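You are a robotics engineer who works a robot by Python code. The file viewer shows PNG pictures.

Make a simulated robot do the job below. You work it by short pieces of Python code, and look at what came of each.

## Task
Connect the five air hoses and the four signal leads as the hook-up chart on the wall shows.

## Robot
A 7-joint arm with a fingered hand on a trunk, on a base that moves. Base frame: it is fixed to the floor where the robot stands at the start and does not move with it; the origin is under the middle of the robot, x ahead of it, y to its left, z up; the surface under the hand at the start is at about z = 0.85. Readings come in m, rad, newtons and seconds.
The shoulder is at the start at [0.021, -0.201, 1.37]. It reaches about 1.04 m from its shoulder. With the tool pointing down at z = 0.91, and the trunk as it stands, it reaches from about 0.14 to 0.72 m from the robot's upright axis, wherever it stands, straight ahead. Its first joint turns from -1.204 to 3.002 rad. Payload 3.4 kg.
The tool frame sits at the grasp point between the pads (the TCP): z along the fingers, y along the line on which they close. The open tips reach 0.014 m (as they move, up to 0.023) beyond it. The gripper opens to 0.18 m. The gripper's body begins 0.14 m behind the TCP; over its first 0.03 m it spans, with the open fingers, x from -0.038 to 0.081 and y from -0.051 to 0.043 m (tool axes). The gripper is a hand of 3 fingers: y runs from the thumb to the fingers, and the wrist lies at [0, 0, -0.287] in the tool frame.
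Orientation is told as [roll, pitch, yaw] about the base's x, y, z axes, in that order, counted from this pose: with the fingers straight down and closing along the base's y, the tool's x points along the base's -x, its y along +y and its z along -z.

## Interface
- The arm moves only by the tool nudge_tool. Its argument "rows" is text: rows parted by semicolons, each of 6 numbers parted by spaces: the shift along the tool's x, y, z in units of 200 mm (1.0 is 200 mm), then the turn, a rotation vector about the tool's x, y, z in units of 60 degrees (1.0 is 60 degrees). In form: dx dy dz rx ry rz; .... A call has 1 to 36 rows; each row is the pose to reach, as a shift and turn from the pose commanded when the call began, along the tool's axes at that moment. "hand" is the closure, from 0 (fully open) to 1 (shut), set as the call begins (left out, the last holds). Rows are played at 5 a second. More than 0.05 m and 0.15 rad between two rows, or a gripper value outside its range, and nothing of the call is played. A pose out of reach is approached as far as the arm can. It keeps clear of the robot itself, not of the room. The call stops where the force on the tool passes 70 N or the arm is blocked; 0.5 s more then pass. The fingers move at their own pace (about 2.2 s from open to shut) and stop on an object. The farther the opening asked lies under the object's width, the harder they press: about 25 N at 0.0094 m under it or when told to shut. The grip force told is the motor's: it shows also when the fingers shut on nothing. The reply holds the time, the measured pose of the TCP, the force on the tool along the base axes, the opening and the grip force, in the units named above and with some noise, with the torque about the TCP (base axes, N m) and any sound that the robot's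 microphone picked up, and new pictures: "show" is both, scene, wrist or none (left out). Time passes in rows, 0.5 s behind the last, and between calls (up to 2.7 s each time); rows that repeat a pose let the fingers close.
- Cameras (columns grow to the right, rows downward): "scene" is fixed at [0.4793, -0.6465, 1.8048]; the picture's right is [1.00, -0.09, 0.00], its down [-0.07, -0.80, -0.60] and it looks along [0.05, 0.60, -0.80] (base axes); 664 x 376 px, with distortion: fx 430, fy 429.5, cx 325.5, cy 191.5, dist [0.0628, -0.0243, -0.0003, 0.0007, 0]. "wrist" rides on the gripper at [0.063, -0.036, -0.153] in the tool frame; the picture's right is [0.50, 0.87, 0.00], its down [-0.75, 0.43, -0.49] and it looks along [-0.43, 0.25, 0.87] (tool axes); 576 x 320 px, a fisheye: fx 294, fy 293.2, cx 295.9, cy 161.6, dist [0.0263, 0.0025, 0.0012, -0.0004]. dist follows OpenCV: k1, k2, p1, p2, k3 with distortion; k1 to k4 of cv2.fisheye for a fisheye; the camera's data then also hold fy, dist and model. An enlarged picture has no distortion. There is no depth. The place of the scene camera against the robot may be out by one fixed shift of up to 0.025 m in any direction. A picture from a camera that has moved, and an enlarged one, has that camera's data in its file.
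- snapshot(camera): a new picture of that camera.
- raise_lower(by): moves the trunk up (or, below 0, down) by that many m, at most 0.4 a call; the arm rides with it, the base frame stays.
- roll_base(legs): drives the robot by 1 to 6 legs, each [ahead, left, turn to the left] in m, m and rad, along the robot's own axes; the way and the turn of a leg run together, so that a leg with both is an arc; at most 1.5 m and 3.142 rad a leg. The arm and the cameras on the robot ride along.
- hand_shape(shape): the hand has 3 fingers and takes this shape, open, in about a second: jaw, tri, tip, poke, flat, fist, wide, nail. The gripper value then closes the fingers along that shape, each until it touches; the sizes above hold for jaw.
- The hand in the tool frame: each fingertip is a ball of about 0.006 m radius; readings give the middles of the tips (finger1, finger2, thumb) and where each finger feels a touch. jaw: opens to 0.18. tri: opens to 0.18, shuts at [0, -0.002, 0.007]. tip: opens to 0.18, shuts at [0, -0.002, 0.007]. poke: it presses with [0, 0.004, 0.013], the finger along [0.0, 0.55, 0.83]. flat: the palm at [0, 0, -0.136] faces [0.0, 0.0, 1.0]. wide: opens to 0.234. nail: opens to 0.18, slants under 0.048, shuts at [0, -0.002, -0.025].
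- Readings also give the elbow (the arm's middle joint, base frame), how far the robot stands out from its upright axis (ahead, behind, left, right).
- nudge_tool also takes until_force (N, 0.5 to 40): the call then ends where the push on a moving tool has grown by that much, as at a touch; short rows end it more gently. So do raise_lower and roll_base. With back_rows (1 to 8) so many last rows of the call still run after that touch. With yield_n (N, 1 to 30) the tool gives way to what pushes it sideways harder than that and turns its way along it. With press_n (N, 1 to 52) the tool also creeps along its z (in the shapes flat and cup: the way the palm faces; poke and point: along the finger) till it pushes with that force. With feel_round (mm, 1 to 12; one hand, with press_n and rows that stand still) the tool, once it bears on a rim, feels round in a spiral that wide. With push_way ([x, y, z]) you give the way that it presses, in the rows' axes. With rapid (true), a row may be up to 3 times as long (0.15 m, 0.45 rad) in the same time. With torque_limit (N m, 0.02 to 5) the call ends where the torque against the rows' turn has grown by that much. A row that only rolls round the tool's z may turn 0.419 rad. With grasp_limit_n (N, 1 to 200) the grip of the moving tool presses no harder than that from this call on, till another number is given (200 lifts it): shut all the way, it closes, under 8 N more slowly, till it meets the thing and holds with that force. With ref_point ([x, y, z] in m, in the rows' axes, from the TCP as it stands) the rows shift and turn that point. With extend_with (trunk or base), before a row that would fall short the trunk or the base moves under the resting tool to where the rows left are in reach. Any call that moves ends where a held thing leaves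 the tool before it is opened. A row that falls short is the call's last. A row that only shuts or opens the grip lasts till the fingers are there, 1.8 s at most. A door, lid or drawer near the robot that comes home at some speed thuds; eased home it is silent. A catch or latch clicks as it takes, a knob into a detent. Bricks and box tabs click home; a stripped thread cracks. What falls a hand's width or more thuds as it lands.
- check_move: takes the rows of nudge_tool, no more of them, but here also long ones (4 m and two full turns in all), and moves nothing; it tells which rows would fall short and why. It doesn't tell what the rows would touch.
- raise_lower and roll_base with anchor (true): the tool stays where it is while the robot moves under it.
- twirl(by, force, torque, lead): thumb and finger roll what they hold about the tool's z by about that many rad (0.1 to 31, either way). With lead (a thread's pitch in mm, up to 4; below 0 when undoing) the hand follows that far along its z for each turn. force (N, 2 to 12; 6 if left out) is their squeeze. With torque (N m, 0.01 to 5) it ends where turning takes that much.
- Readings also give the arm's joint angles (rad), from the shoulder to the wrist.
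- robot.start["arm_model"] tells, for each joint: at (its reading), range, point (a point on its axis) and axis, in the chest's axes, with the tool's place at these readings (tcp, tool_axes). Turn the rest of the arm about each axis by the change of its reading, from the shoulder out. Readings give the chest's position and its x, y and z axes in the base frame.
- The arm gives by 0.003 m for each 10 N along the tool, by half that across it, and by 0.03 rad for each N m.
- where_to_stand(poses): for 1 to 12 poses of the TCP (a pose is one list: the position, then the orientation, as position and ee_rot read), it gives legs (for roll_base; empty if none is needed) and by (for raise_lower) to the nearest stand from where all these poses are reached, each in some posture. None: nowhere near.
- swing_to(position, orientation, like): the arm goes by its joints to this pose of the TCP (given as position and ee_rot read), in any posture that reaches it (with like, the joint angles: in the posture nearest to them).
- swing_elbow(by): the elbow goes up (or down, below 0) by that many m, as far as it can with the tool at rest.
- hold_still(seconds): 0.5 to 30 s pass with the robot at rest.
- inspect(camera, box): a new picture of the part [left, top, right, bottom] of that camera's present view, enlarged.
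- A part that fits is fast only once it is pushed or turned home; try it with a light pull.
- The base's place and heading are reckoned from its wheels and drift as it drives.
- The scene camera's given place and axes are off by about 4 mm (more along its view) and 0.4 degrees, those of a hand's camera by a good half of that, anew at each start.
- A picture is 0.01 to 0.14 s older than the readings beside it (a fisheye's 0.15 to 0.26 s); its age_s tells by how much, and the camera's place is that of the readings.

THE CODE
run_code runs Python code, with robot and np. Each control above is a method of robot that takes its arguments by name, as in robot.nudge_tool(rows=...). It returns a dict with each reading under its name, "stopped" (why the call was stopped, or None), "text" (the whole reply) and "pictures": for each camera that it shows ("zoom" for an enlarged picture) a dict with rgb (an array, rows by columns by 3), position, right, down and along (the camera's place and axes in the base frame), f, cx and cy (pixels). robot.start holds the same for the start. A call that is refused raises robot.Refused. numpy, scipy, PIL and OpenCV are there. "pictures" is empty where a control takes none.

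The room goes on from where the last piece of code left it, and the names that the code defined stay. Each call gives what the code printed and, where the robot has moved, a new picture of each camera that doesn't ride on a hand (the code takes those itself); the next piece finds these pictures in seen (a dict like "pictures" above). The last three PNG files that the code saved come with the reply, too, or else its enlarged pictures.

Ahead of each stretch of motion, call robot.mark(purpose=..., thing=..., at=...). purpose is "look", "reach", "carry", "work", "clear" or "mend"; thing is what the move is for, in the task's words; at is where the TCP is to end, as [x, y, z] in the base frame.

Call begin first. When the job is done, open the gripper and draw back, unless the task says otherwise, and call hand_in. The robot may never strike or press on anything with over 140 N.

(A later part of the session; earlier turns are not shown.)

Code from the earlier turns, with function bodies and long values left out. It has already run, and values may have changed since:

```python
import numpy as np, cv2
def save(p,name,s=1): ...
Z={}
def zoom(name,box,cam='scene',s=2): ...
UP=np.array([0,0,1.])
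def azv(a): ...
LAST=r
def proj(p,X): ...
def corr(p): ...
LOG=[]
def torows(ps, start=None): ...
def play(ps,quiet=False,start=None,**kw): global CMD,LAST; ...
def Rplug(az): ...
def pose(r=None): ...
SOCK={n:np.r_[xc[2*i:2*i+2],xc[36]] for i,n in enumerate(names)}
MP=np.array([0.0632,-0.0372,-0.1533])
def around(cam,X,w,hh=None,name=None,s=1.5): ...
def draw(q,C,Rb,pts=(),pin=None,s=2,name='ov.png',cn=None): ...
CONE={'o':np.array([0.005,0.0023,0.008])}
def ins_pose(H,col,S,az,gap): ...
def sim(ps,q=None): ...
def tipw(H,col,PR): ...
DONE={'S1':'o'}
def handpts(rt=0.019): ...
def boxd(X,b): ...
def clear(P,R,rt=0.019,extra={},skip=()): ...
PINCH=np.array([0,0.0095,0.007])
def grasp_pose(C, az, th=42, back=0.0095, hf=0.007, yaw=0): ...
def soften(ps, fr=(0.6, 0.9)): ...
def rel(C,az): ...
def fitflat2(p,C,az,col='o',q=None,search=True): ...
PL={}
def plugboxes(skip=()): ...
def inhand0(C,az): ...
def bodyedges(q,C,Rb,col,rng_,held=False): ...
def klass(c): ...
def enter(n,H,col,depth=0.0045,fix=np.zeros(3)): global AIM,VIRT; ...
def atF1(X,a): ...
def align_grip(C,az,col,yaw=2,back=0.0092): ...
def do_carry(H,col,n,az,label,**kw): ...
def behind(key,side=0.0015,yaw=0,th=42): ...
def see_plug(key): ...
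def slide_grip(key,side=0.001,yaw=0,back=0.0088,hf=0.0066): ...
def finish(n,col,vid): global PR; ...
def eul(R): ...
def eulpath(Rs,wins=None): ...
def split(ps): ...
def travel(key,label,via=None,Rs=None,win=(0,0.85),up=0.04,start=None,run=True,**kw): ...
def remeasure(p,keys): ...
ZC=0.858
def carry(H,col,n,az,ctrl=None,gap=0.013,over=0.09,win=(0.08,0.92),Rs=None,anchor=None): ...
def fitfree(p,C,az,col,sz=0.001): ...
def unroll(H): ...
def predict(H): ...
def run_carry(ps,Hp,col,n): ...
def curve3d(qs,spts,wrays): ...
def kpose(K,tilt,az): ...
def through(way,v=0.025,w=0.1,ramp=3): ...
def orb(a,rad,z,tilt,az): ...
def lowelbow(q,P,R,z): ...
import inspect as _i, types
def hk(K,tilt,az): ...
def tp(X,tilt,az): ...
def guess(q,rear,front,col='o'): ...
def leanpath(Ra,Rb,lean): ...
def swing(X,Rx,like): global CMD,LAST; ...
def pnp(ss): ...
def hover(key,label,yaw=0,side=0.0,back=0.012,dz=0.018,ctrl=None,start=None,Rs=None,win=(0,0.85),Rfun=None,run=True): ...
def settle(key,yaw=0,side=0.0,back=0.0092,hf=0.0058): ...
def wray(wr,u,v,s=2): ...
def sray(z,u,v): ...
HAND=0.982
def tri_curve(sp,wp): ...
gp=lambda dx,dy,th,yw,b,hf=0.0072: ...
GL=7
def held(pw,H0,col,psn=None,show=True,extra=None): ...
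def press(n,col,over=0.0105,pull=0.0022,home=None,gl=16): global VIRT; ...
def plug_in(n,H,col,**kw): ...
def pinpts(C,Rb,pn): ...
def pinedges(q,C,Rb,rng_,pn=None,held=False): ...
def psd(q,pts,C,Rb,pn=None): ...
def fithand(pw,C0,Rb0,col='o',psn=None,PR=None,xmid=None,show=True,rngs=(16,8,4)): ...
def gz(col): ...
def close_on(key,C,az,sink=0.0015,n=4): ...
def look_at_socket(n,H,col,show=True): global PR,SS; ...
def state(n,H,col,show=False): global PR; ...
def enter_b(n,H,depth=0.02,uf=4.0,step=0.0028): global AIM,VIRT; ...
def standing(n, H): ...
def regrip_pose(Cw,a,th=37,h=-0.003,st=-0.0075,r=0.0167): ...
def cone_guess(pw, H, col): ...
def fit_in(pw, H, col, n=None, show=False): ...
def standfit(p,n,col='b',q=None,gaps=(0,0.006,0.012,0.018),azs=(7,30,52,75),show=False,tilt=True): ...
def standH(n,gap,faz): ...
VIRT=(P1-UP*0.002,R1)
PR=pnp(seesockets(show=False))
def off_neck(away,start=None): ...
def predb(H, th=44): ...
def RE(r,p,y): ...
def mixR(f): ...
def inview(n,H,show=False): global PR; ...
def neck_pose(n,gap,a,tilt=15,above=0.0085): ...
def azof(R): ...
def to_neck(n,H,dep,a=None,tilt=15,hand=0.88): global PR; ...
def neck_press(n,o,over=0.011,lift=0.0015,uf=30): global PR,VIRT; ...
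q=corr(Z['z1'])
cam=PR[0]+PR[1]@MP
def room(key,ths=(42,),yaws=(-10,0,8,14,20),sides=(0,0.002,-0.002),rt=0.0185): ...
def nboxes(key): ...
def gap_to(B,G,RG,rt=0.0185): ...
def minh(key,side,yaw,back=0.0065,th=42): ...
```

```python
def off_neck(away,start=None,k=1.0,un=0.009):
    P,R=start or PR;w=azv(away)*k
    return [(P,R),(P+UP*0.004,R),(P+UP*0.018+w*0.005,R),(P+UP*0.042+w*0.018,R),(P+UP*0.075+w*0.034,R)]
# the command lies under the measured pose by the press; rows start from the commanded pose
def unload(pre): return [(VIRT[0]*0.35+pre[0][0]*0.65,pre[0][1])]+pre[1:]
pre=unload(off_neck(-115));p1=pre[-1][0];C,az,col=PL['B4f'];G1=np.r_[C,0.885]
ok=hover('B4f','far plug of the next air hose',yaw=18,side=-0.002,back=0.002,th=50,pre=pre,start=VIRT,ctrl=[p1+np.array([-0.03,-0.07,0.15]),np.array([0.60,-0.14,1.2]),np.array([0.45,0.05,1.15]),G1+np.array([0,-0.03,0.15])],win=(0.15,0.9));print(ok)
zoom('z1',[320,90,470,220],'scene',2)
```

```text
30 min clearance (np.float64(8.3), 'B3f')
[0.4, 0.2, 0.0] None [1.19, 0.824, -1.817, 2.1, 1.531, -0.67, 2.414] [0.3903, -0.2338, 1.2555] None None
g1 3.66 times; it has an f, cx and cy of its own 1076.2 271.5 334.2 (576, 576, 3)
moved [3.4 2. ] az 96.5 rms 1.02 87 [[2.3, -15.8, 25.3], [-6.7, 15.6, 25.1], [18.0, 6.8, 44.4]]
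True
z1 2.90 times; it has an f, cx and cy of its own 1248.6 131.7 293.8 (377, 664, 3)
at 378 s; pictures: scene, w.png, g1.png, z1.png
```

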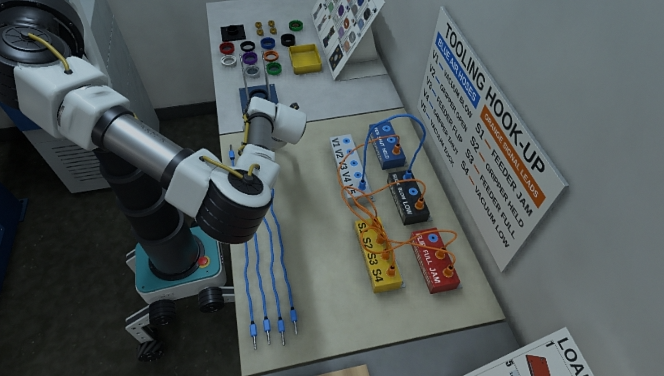

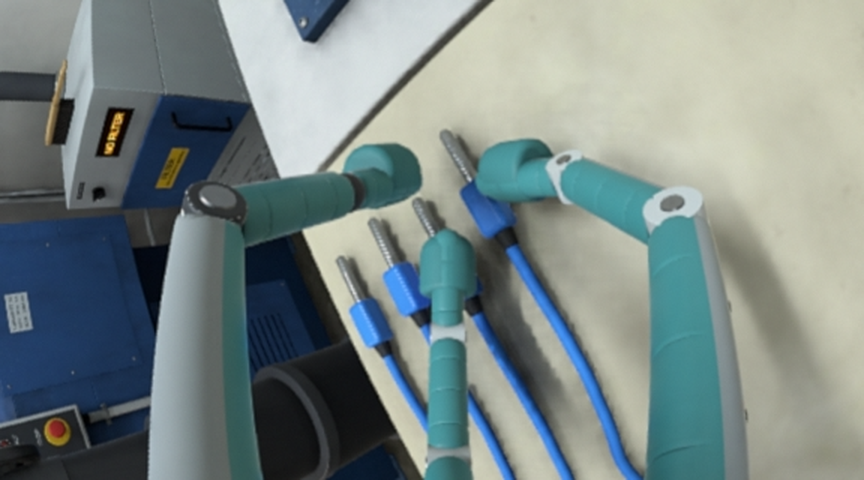

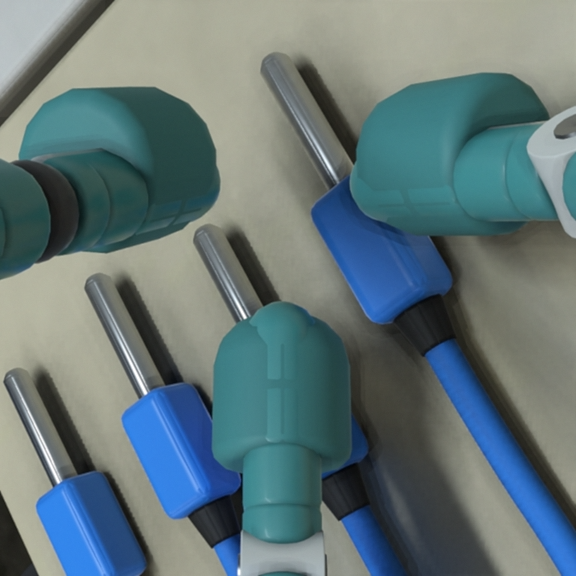

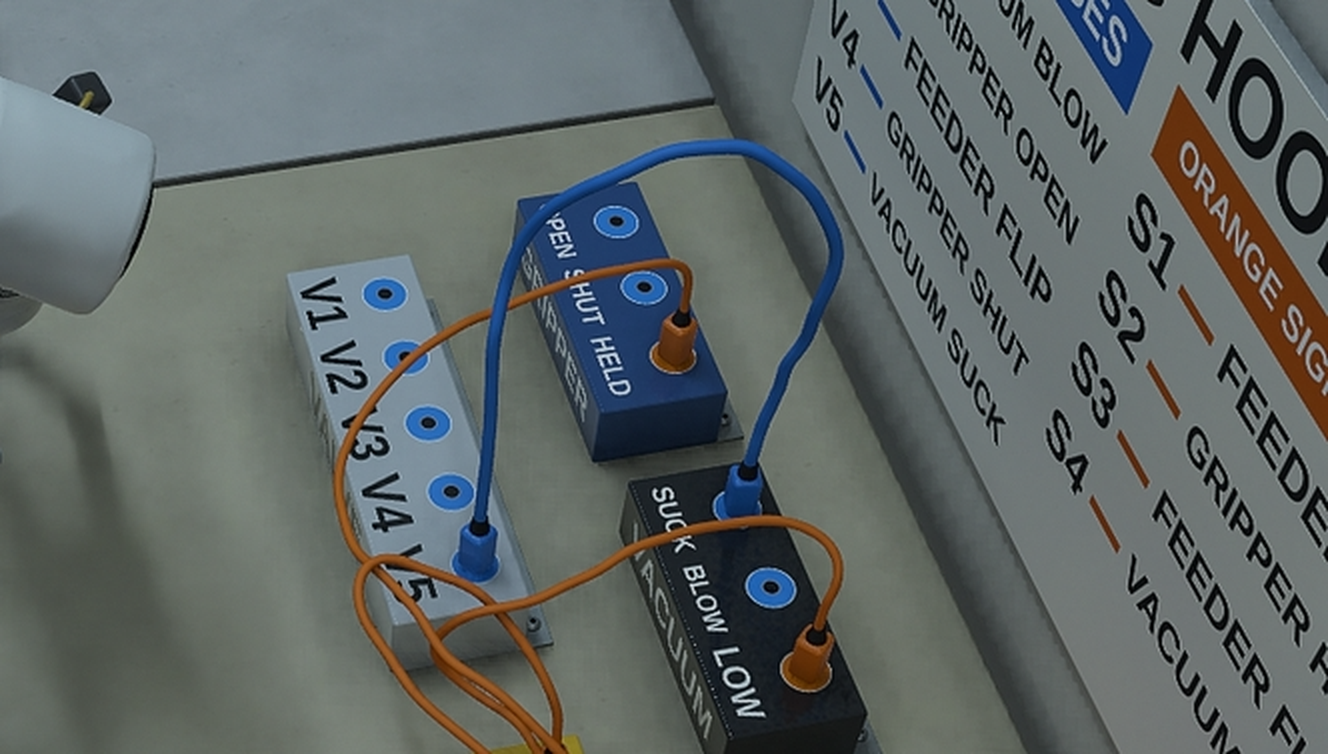

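```python
for n in ('V5','SUCK'):
    p=around('scene',SOCK[n]+UP*0.018,70);standfit(p,n,gaps=(0,0.004))
zoom('g3',[215,100,375,260],'wrist',1.0);remeasure(Z['g3'],['B4f','B2f','B1f'])
C,az,_=PL['B4f'];draw(corr(Z['g3']),np.r_[C,ZC],Rplug(az),(),0.03,1.4,'ov.png',CONE['b'])
C,az,_=PL['B3f'];draw(corr(Z['g3']),np.r_[C,ZC],Rplug(az),(),0.03,1.4,'ov2.png',CONE['b']);print(PL)
```

```text
V5 gap under plug mm 0.6 xy [-0.1  0. ] face az 38.2 edge pts 77
SUCK gap under plug mm -0.1 xy [ 0.5 -0.1] face az -0.3 edge pts 83
g3 3.39 times; it has an f, cx and cy of its own 997.1 291.2 218.7 (576, 576, 3)
B4f [0.4022 0.2568] 96.5 0.97 82 moved [-0. -0.]
B2f [0.3413 0.2405] 96.6 0.59 73 moved [3.2 0.6]
B1f [0.3077 0.2327] 97.0 0.47 91 moved [3.5 0.7]
{'B1n': (array([ 0.3693, -0.2967]), np.float64(-83.42674627549437), 'b'), 'B2n': (array([ 0.3994, -0.289 ]), np.float64(-83.29230467439761), 'b'), 'B3n': (array([ 0.4312, -0.2935]), np.float64(-83.58159244694097), 'b'), 'B4n': (array([ 0.4602, -0.2741]), np.float64(-83.75558292268943), 'b'), 'B4f': (array([0.4022, 0.2568]), np.float64(96.54900246695976), 'b'), 'B3f': (array([0.3699, 0.2354]), np.float64(96.66904509402953), 'b'), 'B2f': (array([0.3413, 0.2405]), np.float64(96.64984442927121), 'b'), 'B1f': (array([0.3077, 0.2327]), np.float64(96.98308228905383), 'b')}
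at 378 s; pictures: g3.png, ov.png, ov2.png
```

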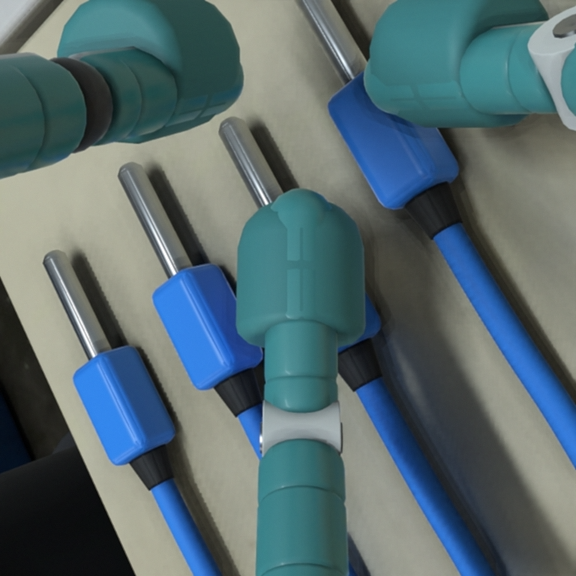

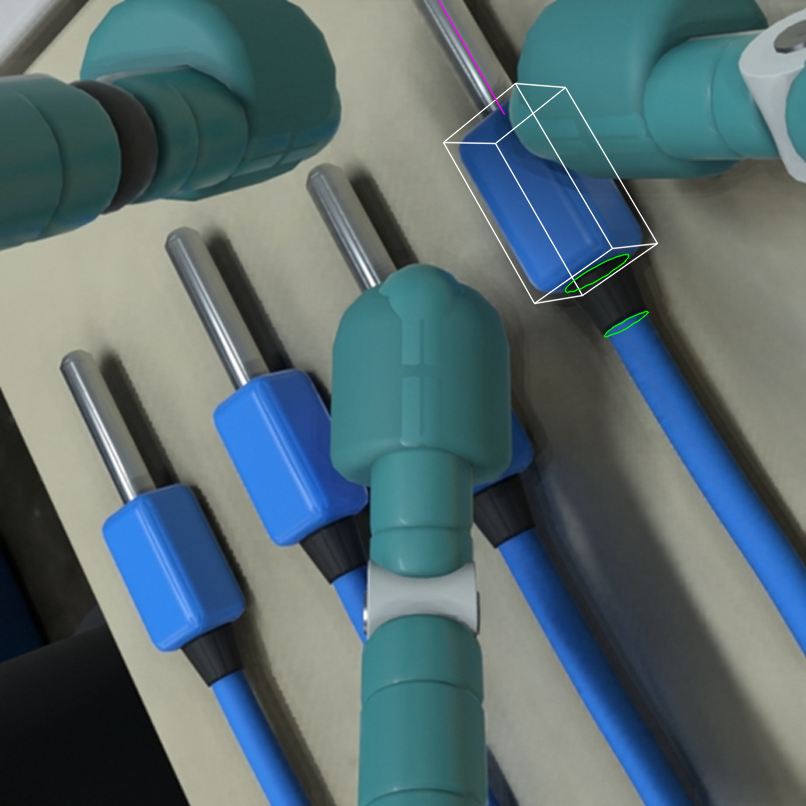

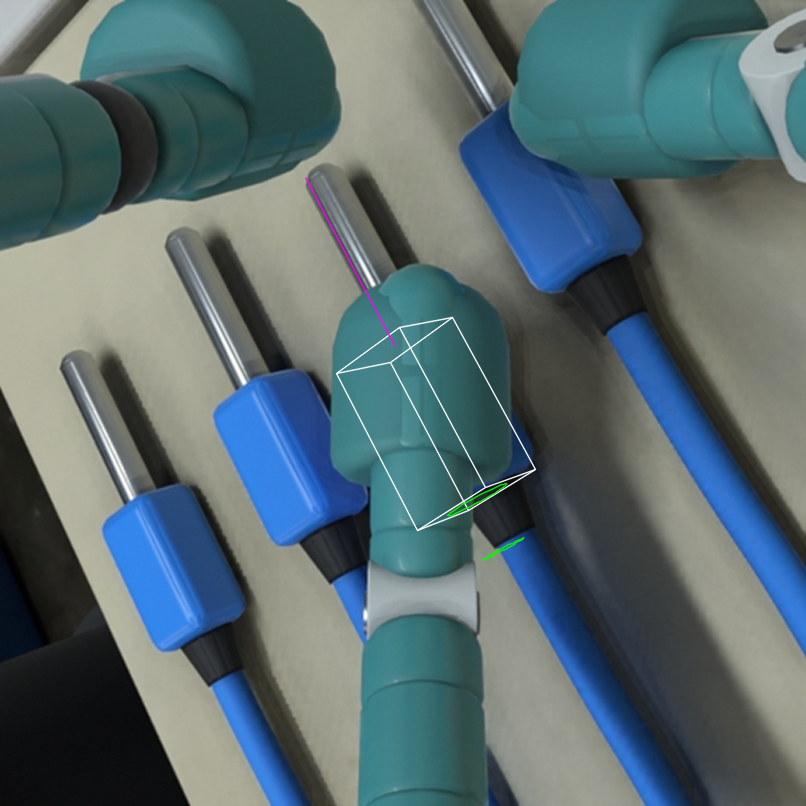

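```python
PL['B3f']=(PL['B3f'][0]+[0.0033,0.0010],PL['B3f'][1],'b')
def sweep_grasp(key,W,go=True,sgn=1):
    C,az,col=PL[key];lat=np.cross(UP,azv(az));B=nboxes(key)
    way=[pose()]+[grasp_pose(C+(lat*s_/1000)[:2],az,th,back=b/1000,hf=hf/1000,yaw=yaw) for s_,yaw,b,hf,th in W]
    ps=soften(through(way,v=0.007,w=0.07,ramp=2),(0.85,));print(len(ps),'room',[round(gap_to(B,*x)*1000,1) for x in ps])
    if not go: return
    r=play(ps,quiet=True,show='wrist');P,R=pose();X=P+R@PINCH;a2=az+W[-1][1]-6*sgn;Cg=X[:2]+azv(a2)[:2]*0.007+lat[:2]*0.003*sgn
    zoom('g1',[235,85,365,215],'wrist',1.0);C2,az2,e,n=fitflat2(Z['g1'],Cg,a2,col);T=rel(C2,az2);print('flank',T.tolist(),'az',round(az2,1),'hand az',az+W[-1][1],e,n,r.get('touch'),r['force'])
    draw(corr(Z['g1']),np.r_[C2,ZC],Rplug(az2),(),0.03,1.4,'ov.png',CONE['b']);PL[key]=(C2,az2,col);m=(T[0]+T[1])/2
    if e<1.3 and n>40 and -10<m[0]<-5.0 and abs(m[1])<3.6 and m[2]<7.8 and T[:2,0].min()>-11.8: return close_on(key,C2,az2)
    print('needs a correction')
W=[(-2,18,2,14,50),(-7.5,16,3,8.5,49),(-13,10,5,6.2,47),(-18,3,7,5.6,45)]
H=sweep_grasp('B4f',W)
```

```text
9 room [np.float64(5.9), np.float64(1.7), np.float64(-0.8), np.float64(-0.4), np.float64(0.0), np.float64(0.5), np.float64(0.3), np.float64(0.2), np.float64(0.2)]
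g1 4.27 times; it has an f, cx and cy of its own 1255.4 269.0 340.8 (576, 576, 3)
flank [[-1.6, -17.1, 5.8], [-7.3, 14.5, 6.4], [14.9, 1.4, 26.4]] az 90.1 hand az 99.54900246695976 0.53 136 [[0.0141, 0.0119, 0.0146], [-0.0127, 0.0123, 0.0129], None] [0.2, -1.0, 1.1]
needs a correction
at 381 s; pictures: scene, g1.png, ov.png
```

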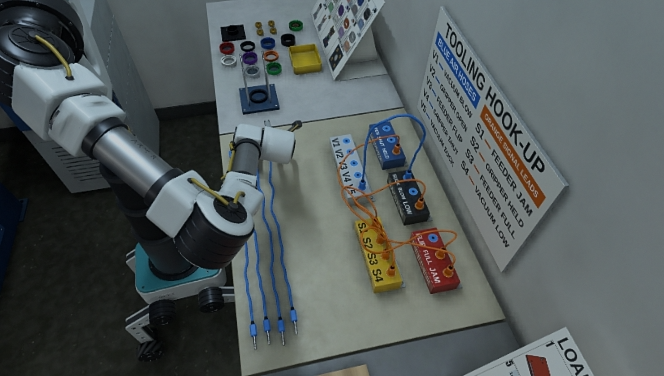

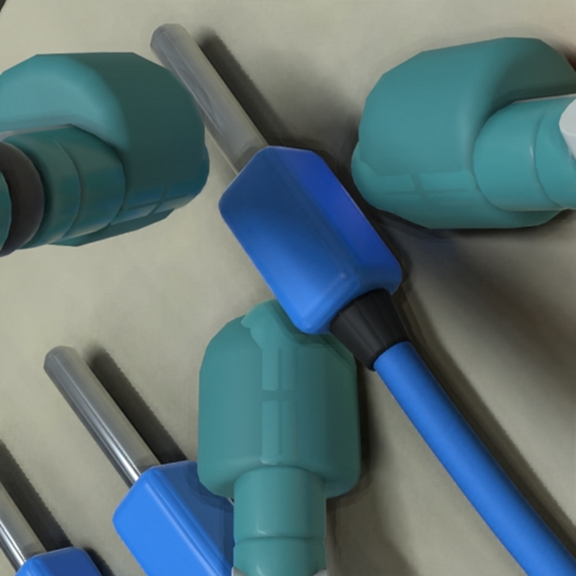

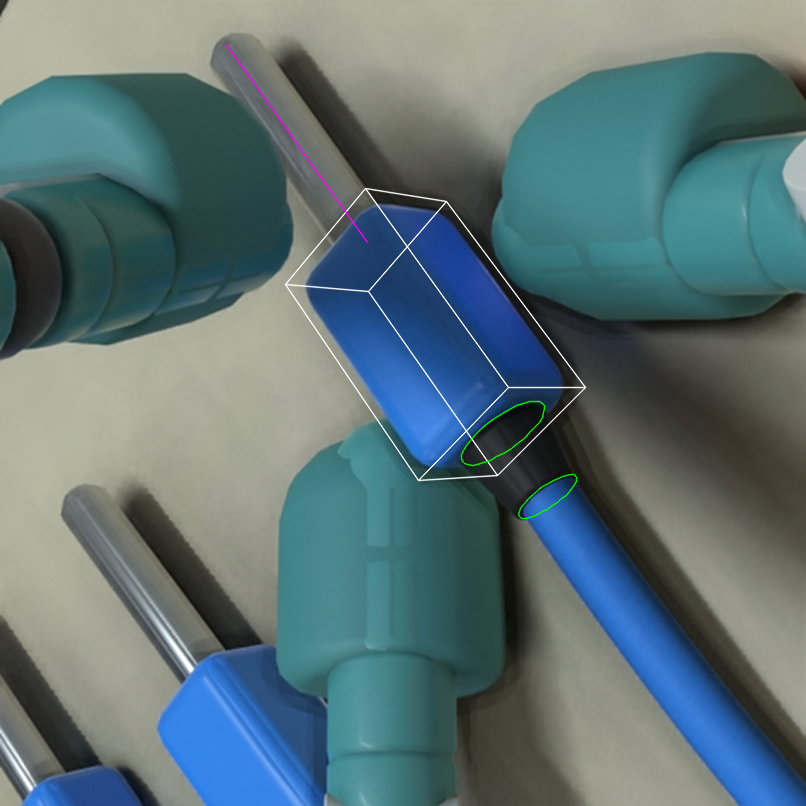

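```python
def close_on(key,C,az,sink=0.0013,n=4,want=-0.0072):
    col=PL[key][2];P,R=pose();T=rel(C,az);m=(T[0]+T[1])/2000;sh=azv(az)*np.clip(want-m[0],-0.0035,0.0035)
    r=play([(P-UP*sink*0.4+sh,R)]+[(P-UP*sink+sh,R)]*(n-1),hand=HAND,grasp_limit_n=GL,start=(P,R),show='wrist',quiet=True);print('grip',r['gripper_force'],r['width'],r['force'],r['fingertips'],r.get('touch'))
    gz(col);H0=inhand0(C,az);H=held(Z['g2'],(np.array([0.0012,0.0008,0.0108])*0.7+0.3*H0[0],H0[1]),col,show=True)
    if r['gripper_force']>4 and r.get('touch') and all(t is not None for t in r['touch'][:2]): PL.pop(key)
    return H
H=close_on('B4f',*PL['B4f'][:2])
```

```text
grip 7.2 0.011 [1.0, 0.4, 0.4] [[0.0111, 0.0049, 0.0068], [-0.011, 0.0051, 0.0064], [-0.0003, -0.0071, 0.0055]] [[0.0069, 0.005, 0.0078], [-0.0069, 0.0055, 0.0063], [0.0007, -0.0042, 0.0091]]
g2 5.28 times; it has an f, cx and cy of its own 1553.3 306.5 476.9 (576, 576, 3)
C [ 1.7  2.8 10.1] th 43.2 yaw 8.1 roll 0.5 tip [  7.7 -26.3  41.1] rms 0.44 56 53 26 156
depth votes [2.2 2.6 1.4] -> 2.0 C [ 1.   3.4 11.8] tips [[-3.2, -10.6, 2.4], [-6.7, 11.2, 2.3], [2.4, 1.8, 11.9]]
at 382 s; pictures: scene, g2.png, ov.png
```

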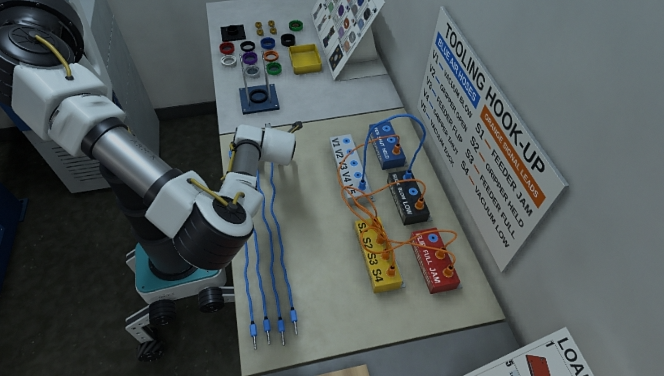

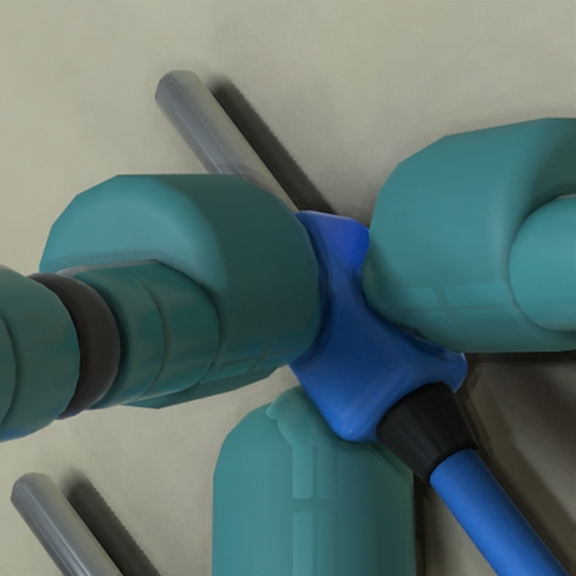

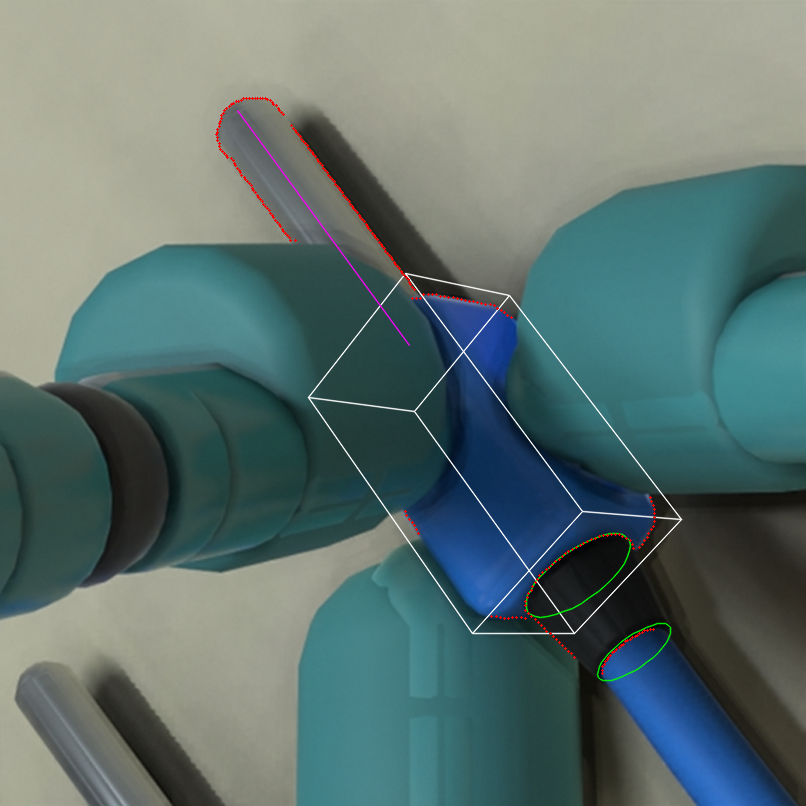

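```python
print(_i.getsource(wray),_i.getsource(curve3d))
old=[r for r in LOG if abs(r['time']-343.1)<0.05][0];wr=corr(old['pictures']['wrist']);qs=corr(Z['z1'])
tri_curve([(685,300),(683,268),(650,263),(600,272),(540,293),(480,318),(430,343),(385,388),(352,432),(340,480),(347,530),(375,562),(420,610)],[(565,0),(500,70),(450,145),(415,220),(388,370),(400,450),(450,530),(540,600)])
```

```text
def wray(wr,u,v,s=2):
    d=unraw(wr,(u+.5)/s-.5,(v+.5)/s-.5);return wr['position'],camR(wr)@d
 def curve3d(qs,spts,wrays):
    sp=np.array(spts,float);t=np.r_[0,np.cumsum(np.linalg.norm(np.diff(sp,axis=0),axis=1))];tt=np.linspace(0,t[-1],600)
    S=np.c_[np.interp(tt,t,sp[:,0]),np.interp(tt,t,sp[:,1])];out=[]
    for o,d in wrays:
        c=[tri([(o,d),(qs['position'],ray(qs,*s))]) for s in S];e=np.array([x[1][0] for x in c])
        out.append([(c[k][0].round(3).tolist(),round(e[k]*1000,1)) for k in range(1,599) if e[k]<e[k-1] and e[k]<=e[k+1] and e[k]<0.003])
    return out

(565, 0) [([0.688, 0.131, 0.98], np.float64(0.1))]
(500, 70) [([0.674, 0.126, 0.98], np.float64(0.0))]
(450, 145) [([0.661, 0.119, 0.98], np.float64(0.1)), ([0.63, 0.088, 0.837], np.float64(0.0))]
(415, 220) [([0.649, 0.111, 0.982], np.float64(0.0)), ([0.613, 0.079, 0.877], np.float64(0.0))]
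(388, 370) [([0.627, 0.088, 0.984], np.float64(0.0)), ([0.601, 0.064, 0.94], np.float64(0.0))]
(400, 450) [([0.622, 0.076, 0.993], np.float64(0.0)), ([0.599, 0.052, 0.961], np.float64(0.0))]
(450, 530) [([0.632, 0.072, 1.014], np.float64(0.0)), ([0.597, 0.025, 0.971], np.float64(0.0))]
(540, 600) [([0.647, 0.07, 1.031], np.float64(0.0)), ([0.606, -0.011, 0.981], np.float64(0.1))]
at 382 s; pictures: none, as the robot has not moved
```

```python
Hp=predb(H,43);Pi,Ri=ins_pose(Hp,'b',SOCK['V4'],-62,0.016);p0,Ra=pose();e0=np.degrees(eul(Ra));e1=np.degrees(eul(Ri));print(e0,e1,Pi)
way=[(p0,Ra),(p0+np.array([0.004,-0.008,0.035]),mixR(0.03)),(np.array([0.48,0.21,1.01]),mixR(0.3)),(np.array([0.58,0.15,1.10]),mixR(0.65)),(Pi+np.array([0.002,0.0,0.125]),mixR(0.93)),(Pi+np.array([0.012,-0.006,0.055]),Ri),(Pi,Ri)]
ps=soften(through(way,v=0.036,w=0.13),(0.85,));t=robot.check_move(rows=torows(ps)[0])['text'];s_=sim(ps);print(len(ps),t[:22],s_[-1].round(2),s_[:,5].max(),s_[:,6].max(),min(clear(*x,0.011) for x in ps))
print(np.array([tipw(Hp,'b',x)[0] for x in ps]).round(3)[8:])
if 'every row' in t and s_[:,5].max()<-0.25:
    H=run_carry(ps,Hp,'b','V4')
```

```text
[ -44.9961    0.1332 -170.2615] [  43.       -8.0606 -152.    ] [0.6529 0.105  0.9574]
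20 every row is in reach
 [ 1.56  0.21 -2.15  1.54  1.29 -1.7   2.6   0.    0.47 -0.01  1.35] -0.48578048949360075 2.828445832388209 (np.float64(37.9), 'plug V5')
[[0.54  0.195 1.035]
 [0.565 0.175 1.047]
 [0.589 0.155 1.054]
 [0.611 0.137 1.055]
 [0.633 0.119 1.051]
 [0.654 0.102 1.037]
 [0.668 0.092 1.007]
 [0.671 0.088 0.974]
 [0.667 0.09  0.941]
 [0.662 0.093 0.919]
 [0.659 0.094 0.91 ]
 [0.659 0.095 0.908]]
time: 386.4 | position: [0.6514, 0.1052, 0.9557] | ee_rot: [0.755, -0.139, -2.663] | force: [-0.5, 0.0, -0.1] | torque: [0.01, -0.04, 0.01] | width: 0.009 | gripper_force: 7.5 | fingertips: [[0.0114, 0.0047, 0.0067], [-0.0121, 0.004, 0.007], [-0.0003, -0.004, 0.0051]] | touch: [[0.0076, 0.0046, 0.0077], [-0.0057, 0.0051, 0.0064], [0.0003, -0.0023, 0.0088]] | joint angles: [1.552, 0.206, -2.145, 1.546, 1.295, -1.717, 2.62] | joints allow a turn about the tool's z of: [0.349, -5.585]
  n 20 err [-2.4048 -1.4955  0.9254] [-0.2361 -0.1971 -0.563 ] stopped None
g2 5.28 times; it has an f, cx and cy of its own 1553.3 306.5 476.9 (576, 576, 3)
pnp [-0.9  1.   1.2  1.8  1.9 -1.1] rms 0.55 ['V3', 'V4', 'V5', 'BLOW', 'LOW', 'S2'] dP [-1.  -1.  -0.4]
C [ 1.9  3.4 11.9] th 44.1 yaw 5.0 roll 0.6 tip [  5.6 -26.4  42.6] rms 0.57 9 75 29 114
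depth votes [2.2 4.9 1.7] -> 2.7 C [ 0.9  4.2 14.3] tips [[-4.8, -10.9, 5.1], [-6.2, 12.6, 5.1], [-1.0, 1.3, 12.3]]
tip-V4 [-5.7 -4.1 15.5] dir [-0.053 -0.011 -0.999]
at 389 s; pictures: scene, g2.png, ov.png, h2.png
```

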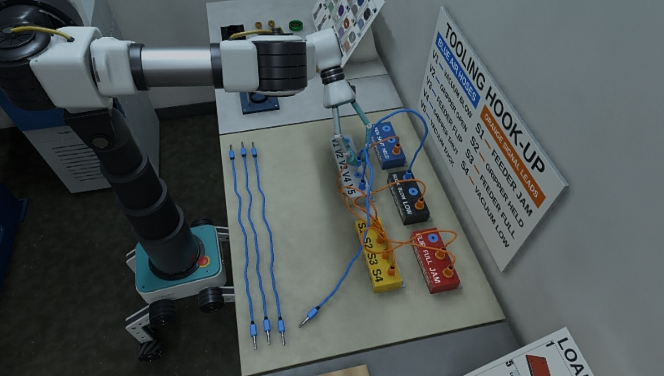

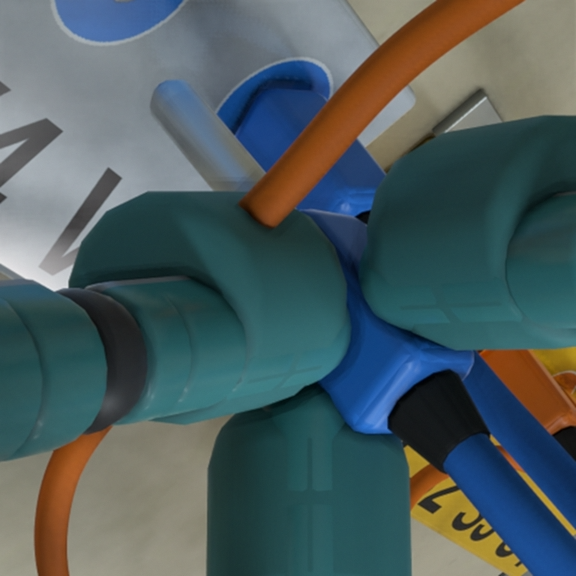

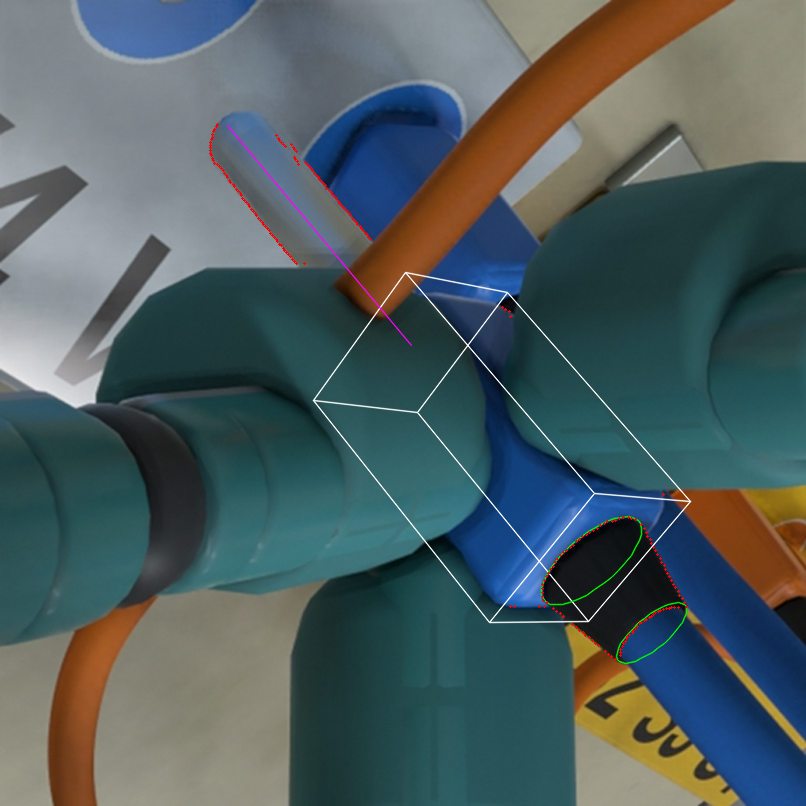

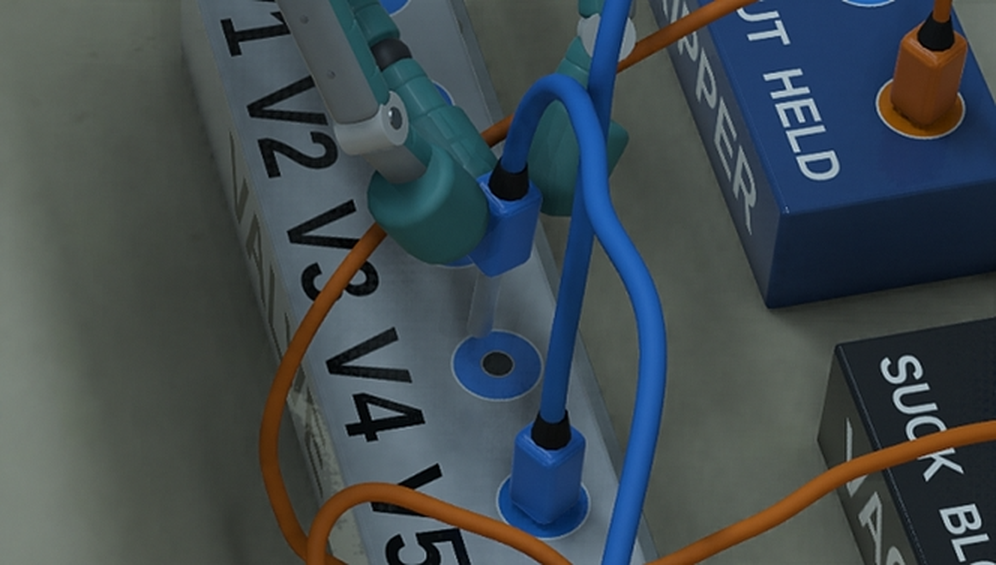

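```python
r=enter_b('V4',H,depth=0.017,uf=4.0)
H,dep=inview('V4',H,True);around('scene',SOCK['V4']+UP*0.03,80,name='h2',s=1.5)
```

```text
enter: force [-0.3, -0.2, 1.5] heard None stopped stopped in row 10: the force on the tool changed by as much as was asked; the commanded pose now lies on the row's line, as far along as the tool got [[0.0116, 0.0045, 0.0076], [-0.0108, 0.0038, 0.0065], [0.0002, -0.0014, 0.0056]]
pnp [-1.4  1.   1.8  0.6  3.7 -1.7] rms 0.55 ['V2', 'V3', 'V4', 'SUCK', 'BLOW', 'LOW', 'S1', 'S2'] dP [-1.2 -1.6 -0.6]
g2 5.07 times; it has an f, cx and cy of its own 1490.5 266.1 403.0 (576, 576, 3)
depth 9.7 body off [1.2 3. ] dir [-0.018 -0.089 -0.996] tips [[-1.8, -9.4, 1.7], [-3.0, 13.0, 2.8], [0.0, 2.1, 7.4]] rms 0.78 20 75 29
at 392 s; pictures: scene, g2.png, ov.png, h2.png
```

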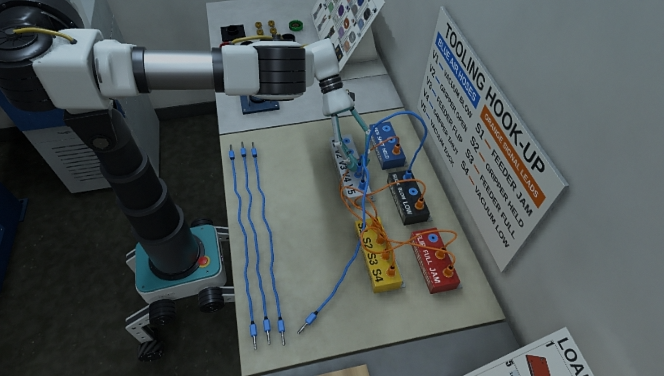

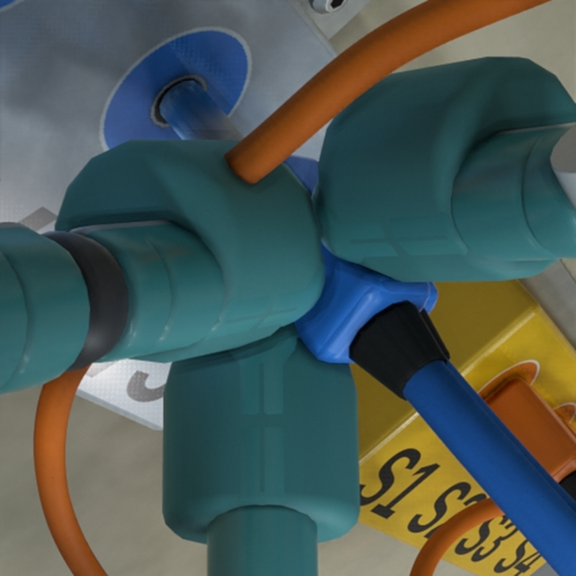

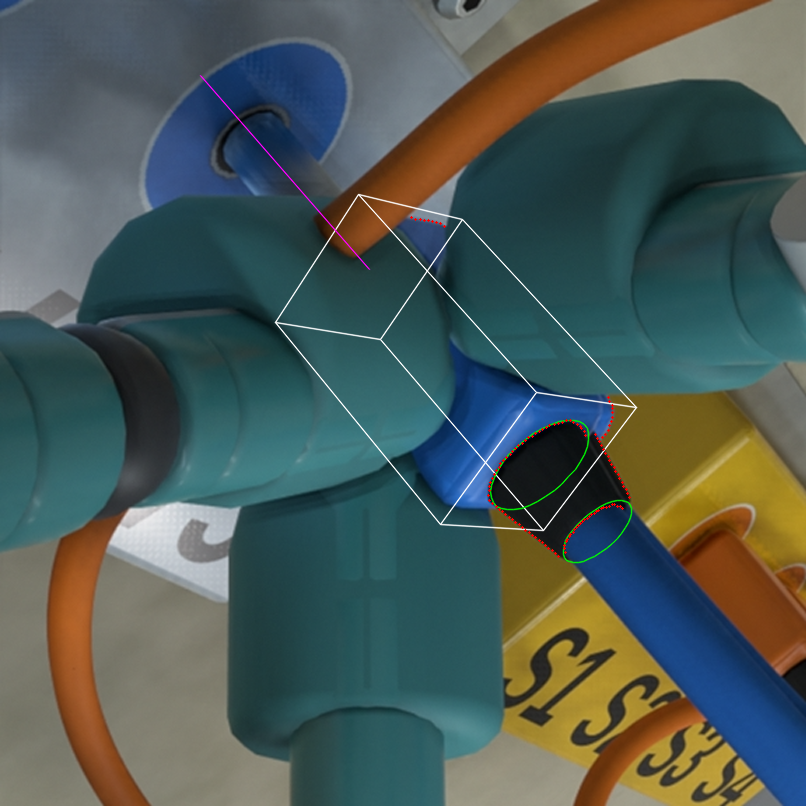

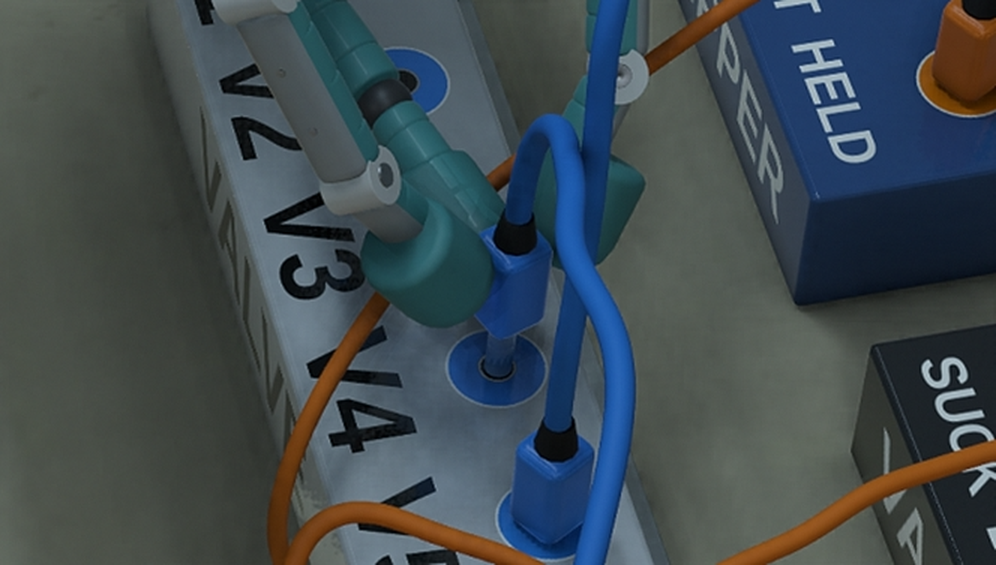

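```python
o=standfit(Z['h2'],'V4',gaps=(0.016,0.019,0.022),azs=(10,25,40),show=True)
print(PR[0],AIM[0],VIRT[0],(AIM[0][2]-PR[0][2])*1000)
```

```text
V4 gap under plug mm 18.7 xy [ 1.1 -0. ] face az 10.2 edge pts 50
[0.6535 0.1058 0.9297] [0.6524 0.1059 0.9423] [0.6524 0.1059 0.9253] 12.608531613954032
at 392 s; pictures: ov.png
```

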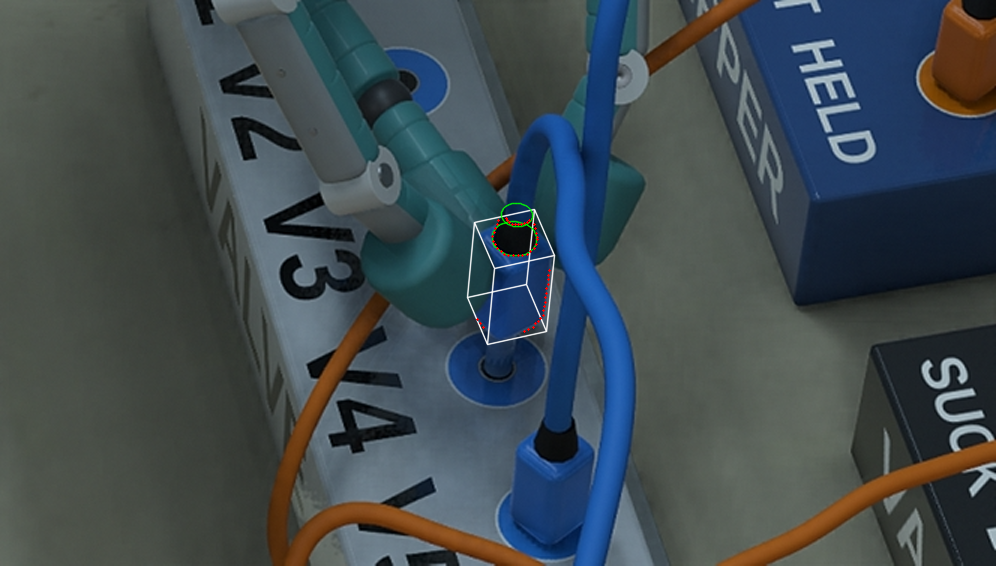

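```python
o=to_neck('V4',H,0.0108,tilt=13);around('scene',SOCK['V4']+UP*0.04,90,name='h2',s=1.5)
```

```text
9 every row is in reach
 [ 1.59  0.59 -1.98  1.73  1.36 -1.34  2.46  0.    0.45 -0.14  1.36] (np.float64(13.2), 'V')
[-0.1, -0.1, 0.4] 0.0213 None None
pnp [-2.7  1.1  1.1 -6.3  8.8  2. ] rms 0.62 ['V2', 'V3', 'V4', 'SUCK', 'BLOW', 'LOW', 'S1', 'FLIP'] dP [-2.4 -1.4  0.1]
g2 4.64 times; it has an f, cx and cy of its own 1362.8 267.7 369.1 (576, 576, 3)
depth 12.0 body off [ 0.4 -1. ] dir [-0.008  0.027 -1.   ] tips [[-22.5, -15.3, -7.0], [-23.3, 15.3, -7.7], [-17.3, -0.7, 18.8]] rms 0.35 69 59 26
still to go [ 0.4 -0.9 -0.5]
at 395 s; pictures: scene, g2.png, ov.png, h2.png
```

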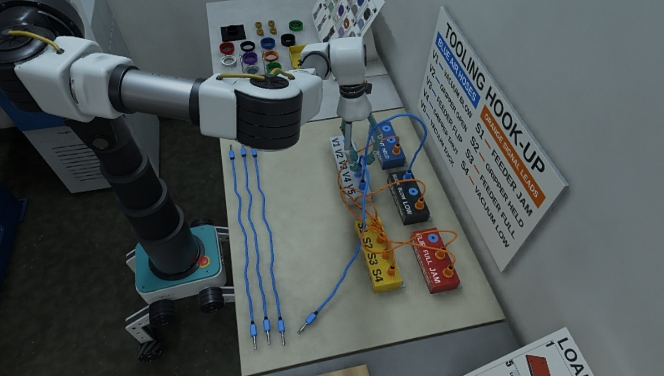

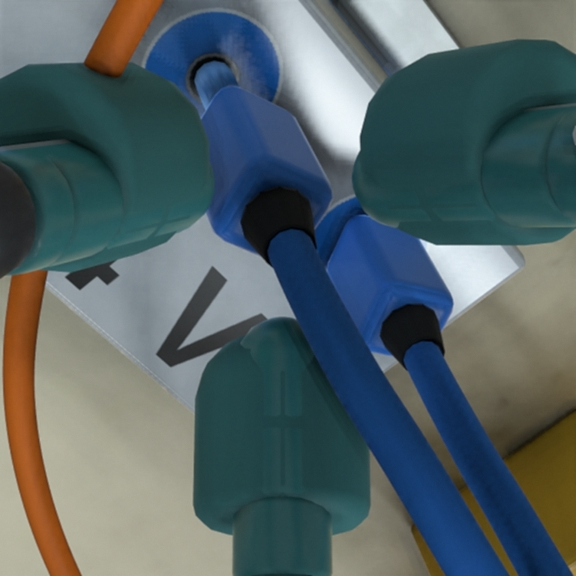

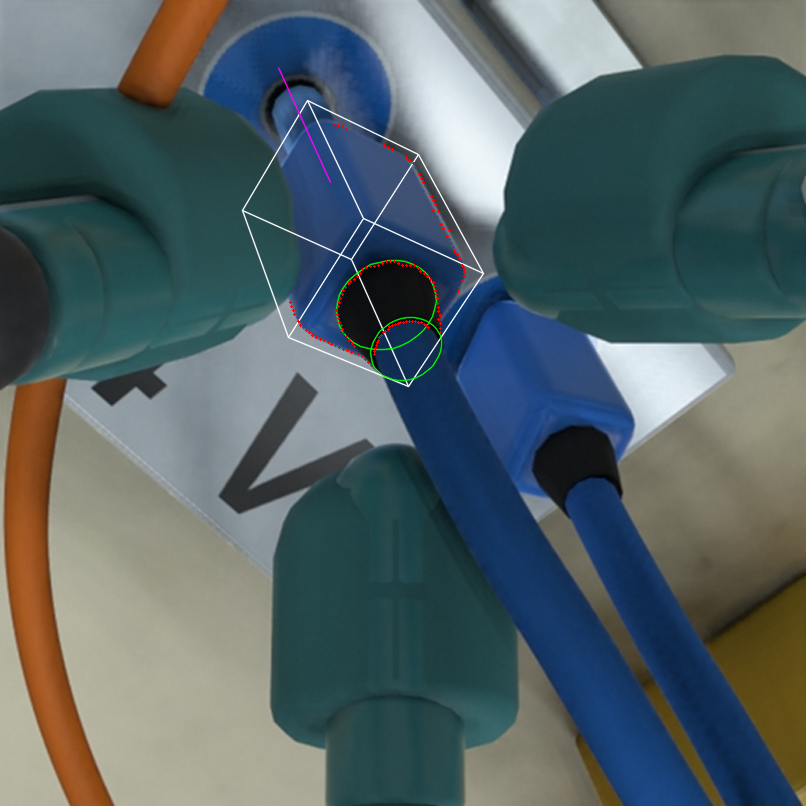

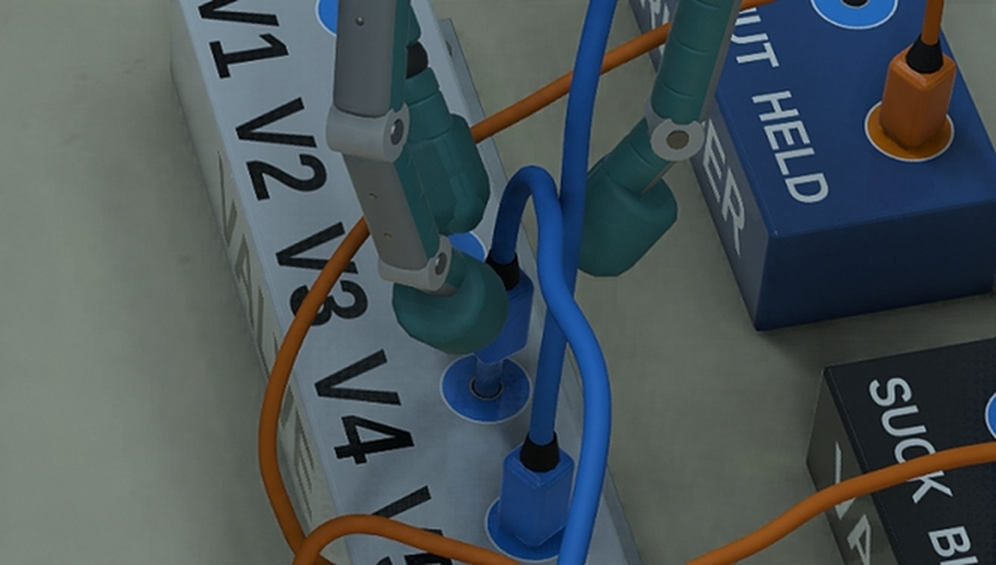

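```python
r=neck_press('V4',o,lift=0.001)
zoom('z1',[280,170,440,340],'scene',2)
```

```text
force [-3.2, -0.1, 17.5] heard snap stopped None grip 15.2 [[0.0066, 0.0032, 0.0069], [-0.0077, 0.0061, 0.0081], [0.0005, -0.0045, 0.0064]]
pnp [-0.8  3.1  1.3  0.5  4.8 -0.5] rms 0.61 ['V2', 'V3', 'SUCK', 'BLOW', 'LOW', 'S1', 'FLIP'] dP [-1.9 -2.7  0.7]
tips over the block, mm 32.9
g2 5.61 times; it has an f, cx and cy of its own 1650.8 263.9 384.8 (576, 576, 3)
z1 2.23 times; it has an f, cx and cy of its own 958.2 255.6 47.8 (377, 664, 3)
at 398 s; pictures: scene, g2.png, h2.png, z1.png
```

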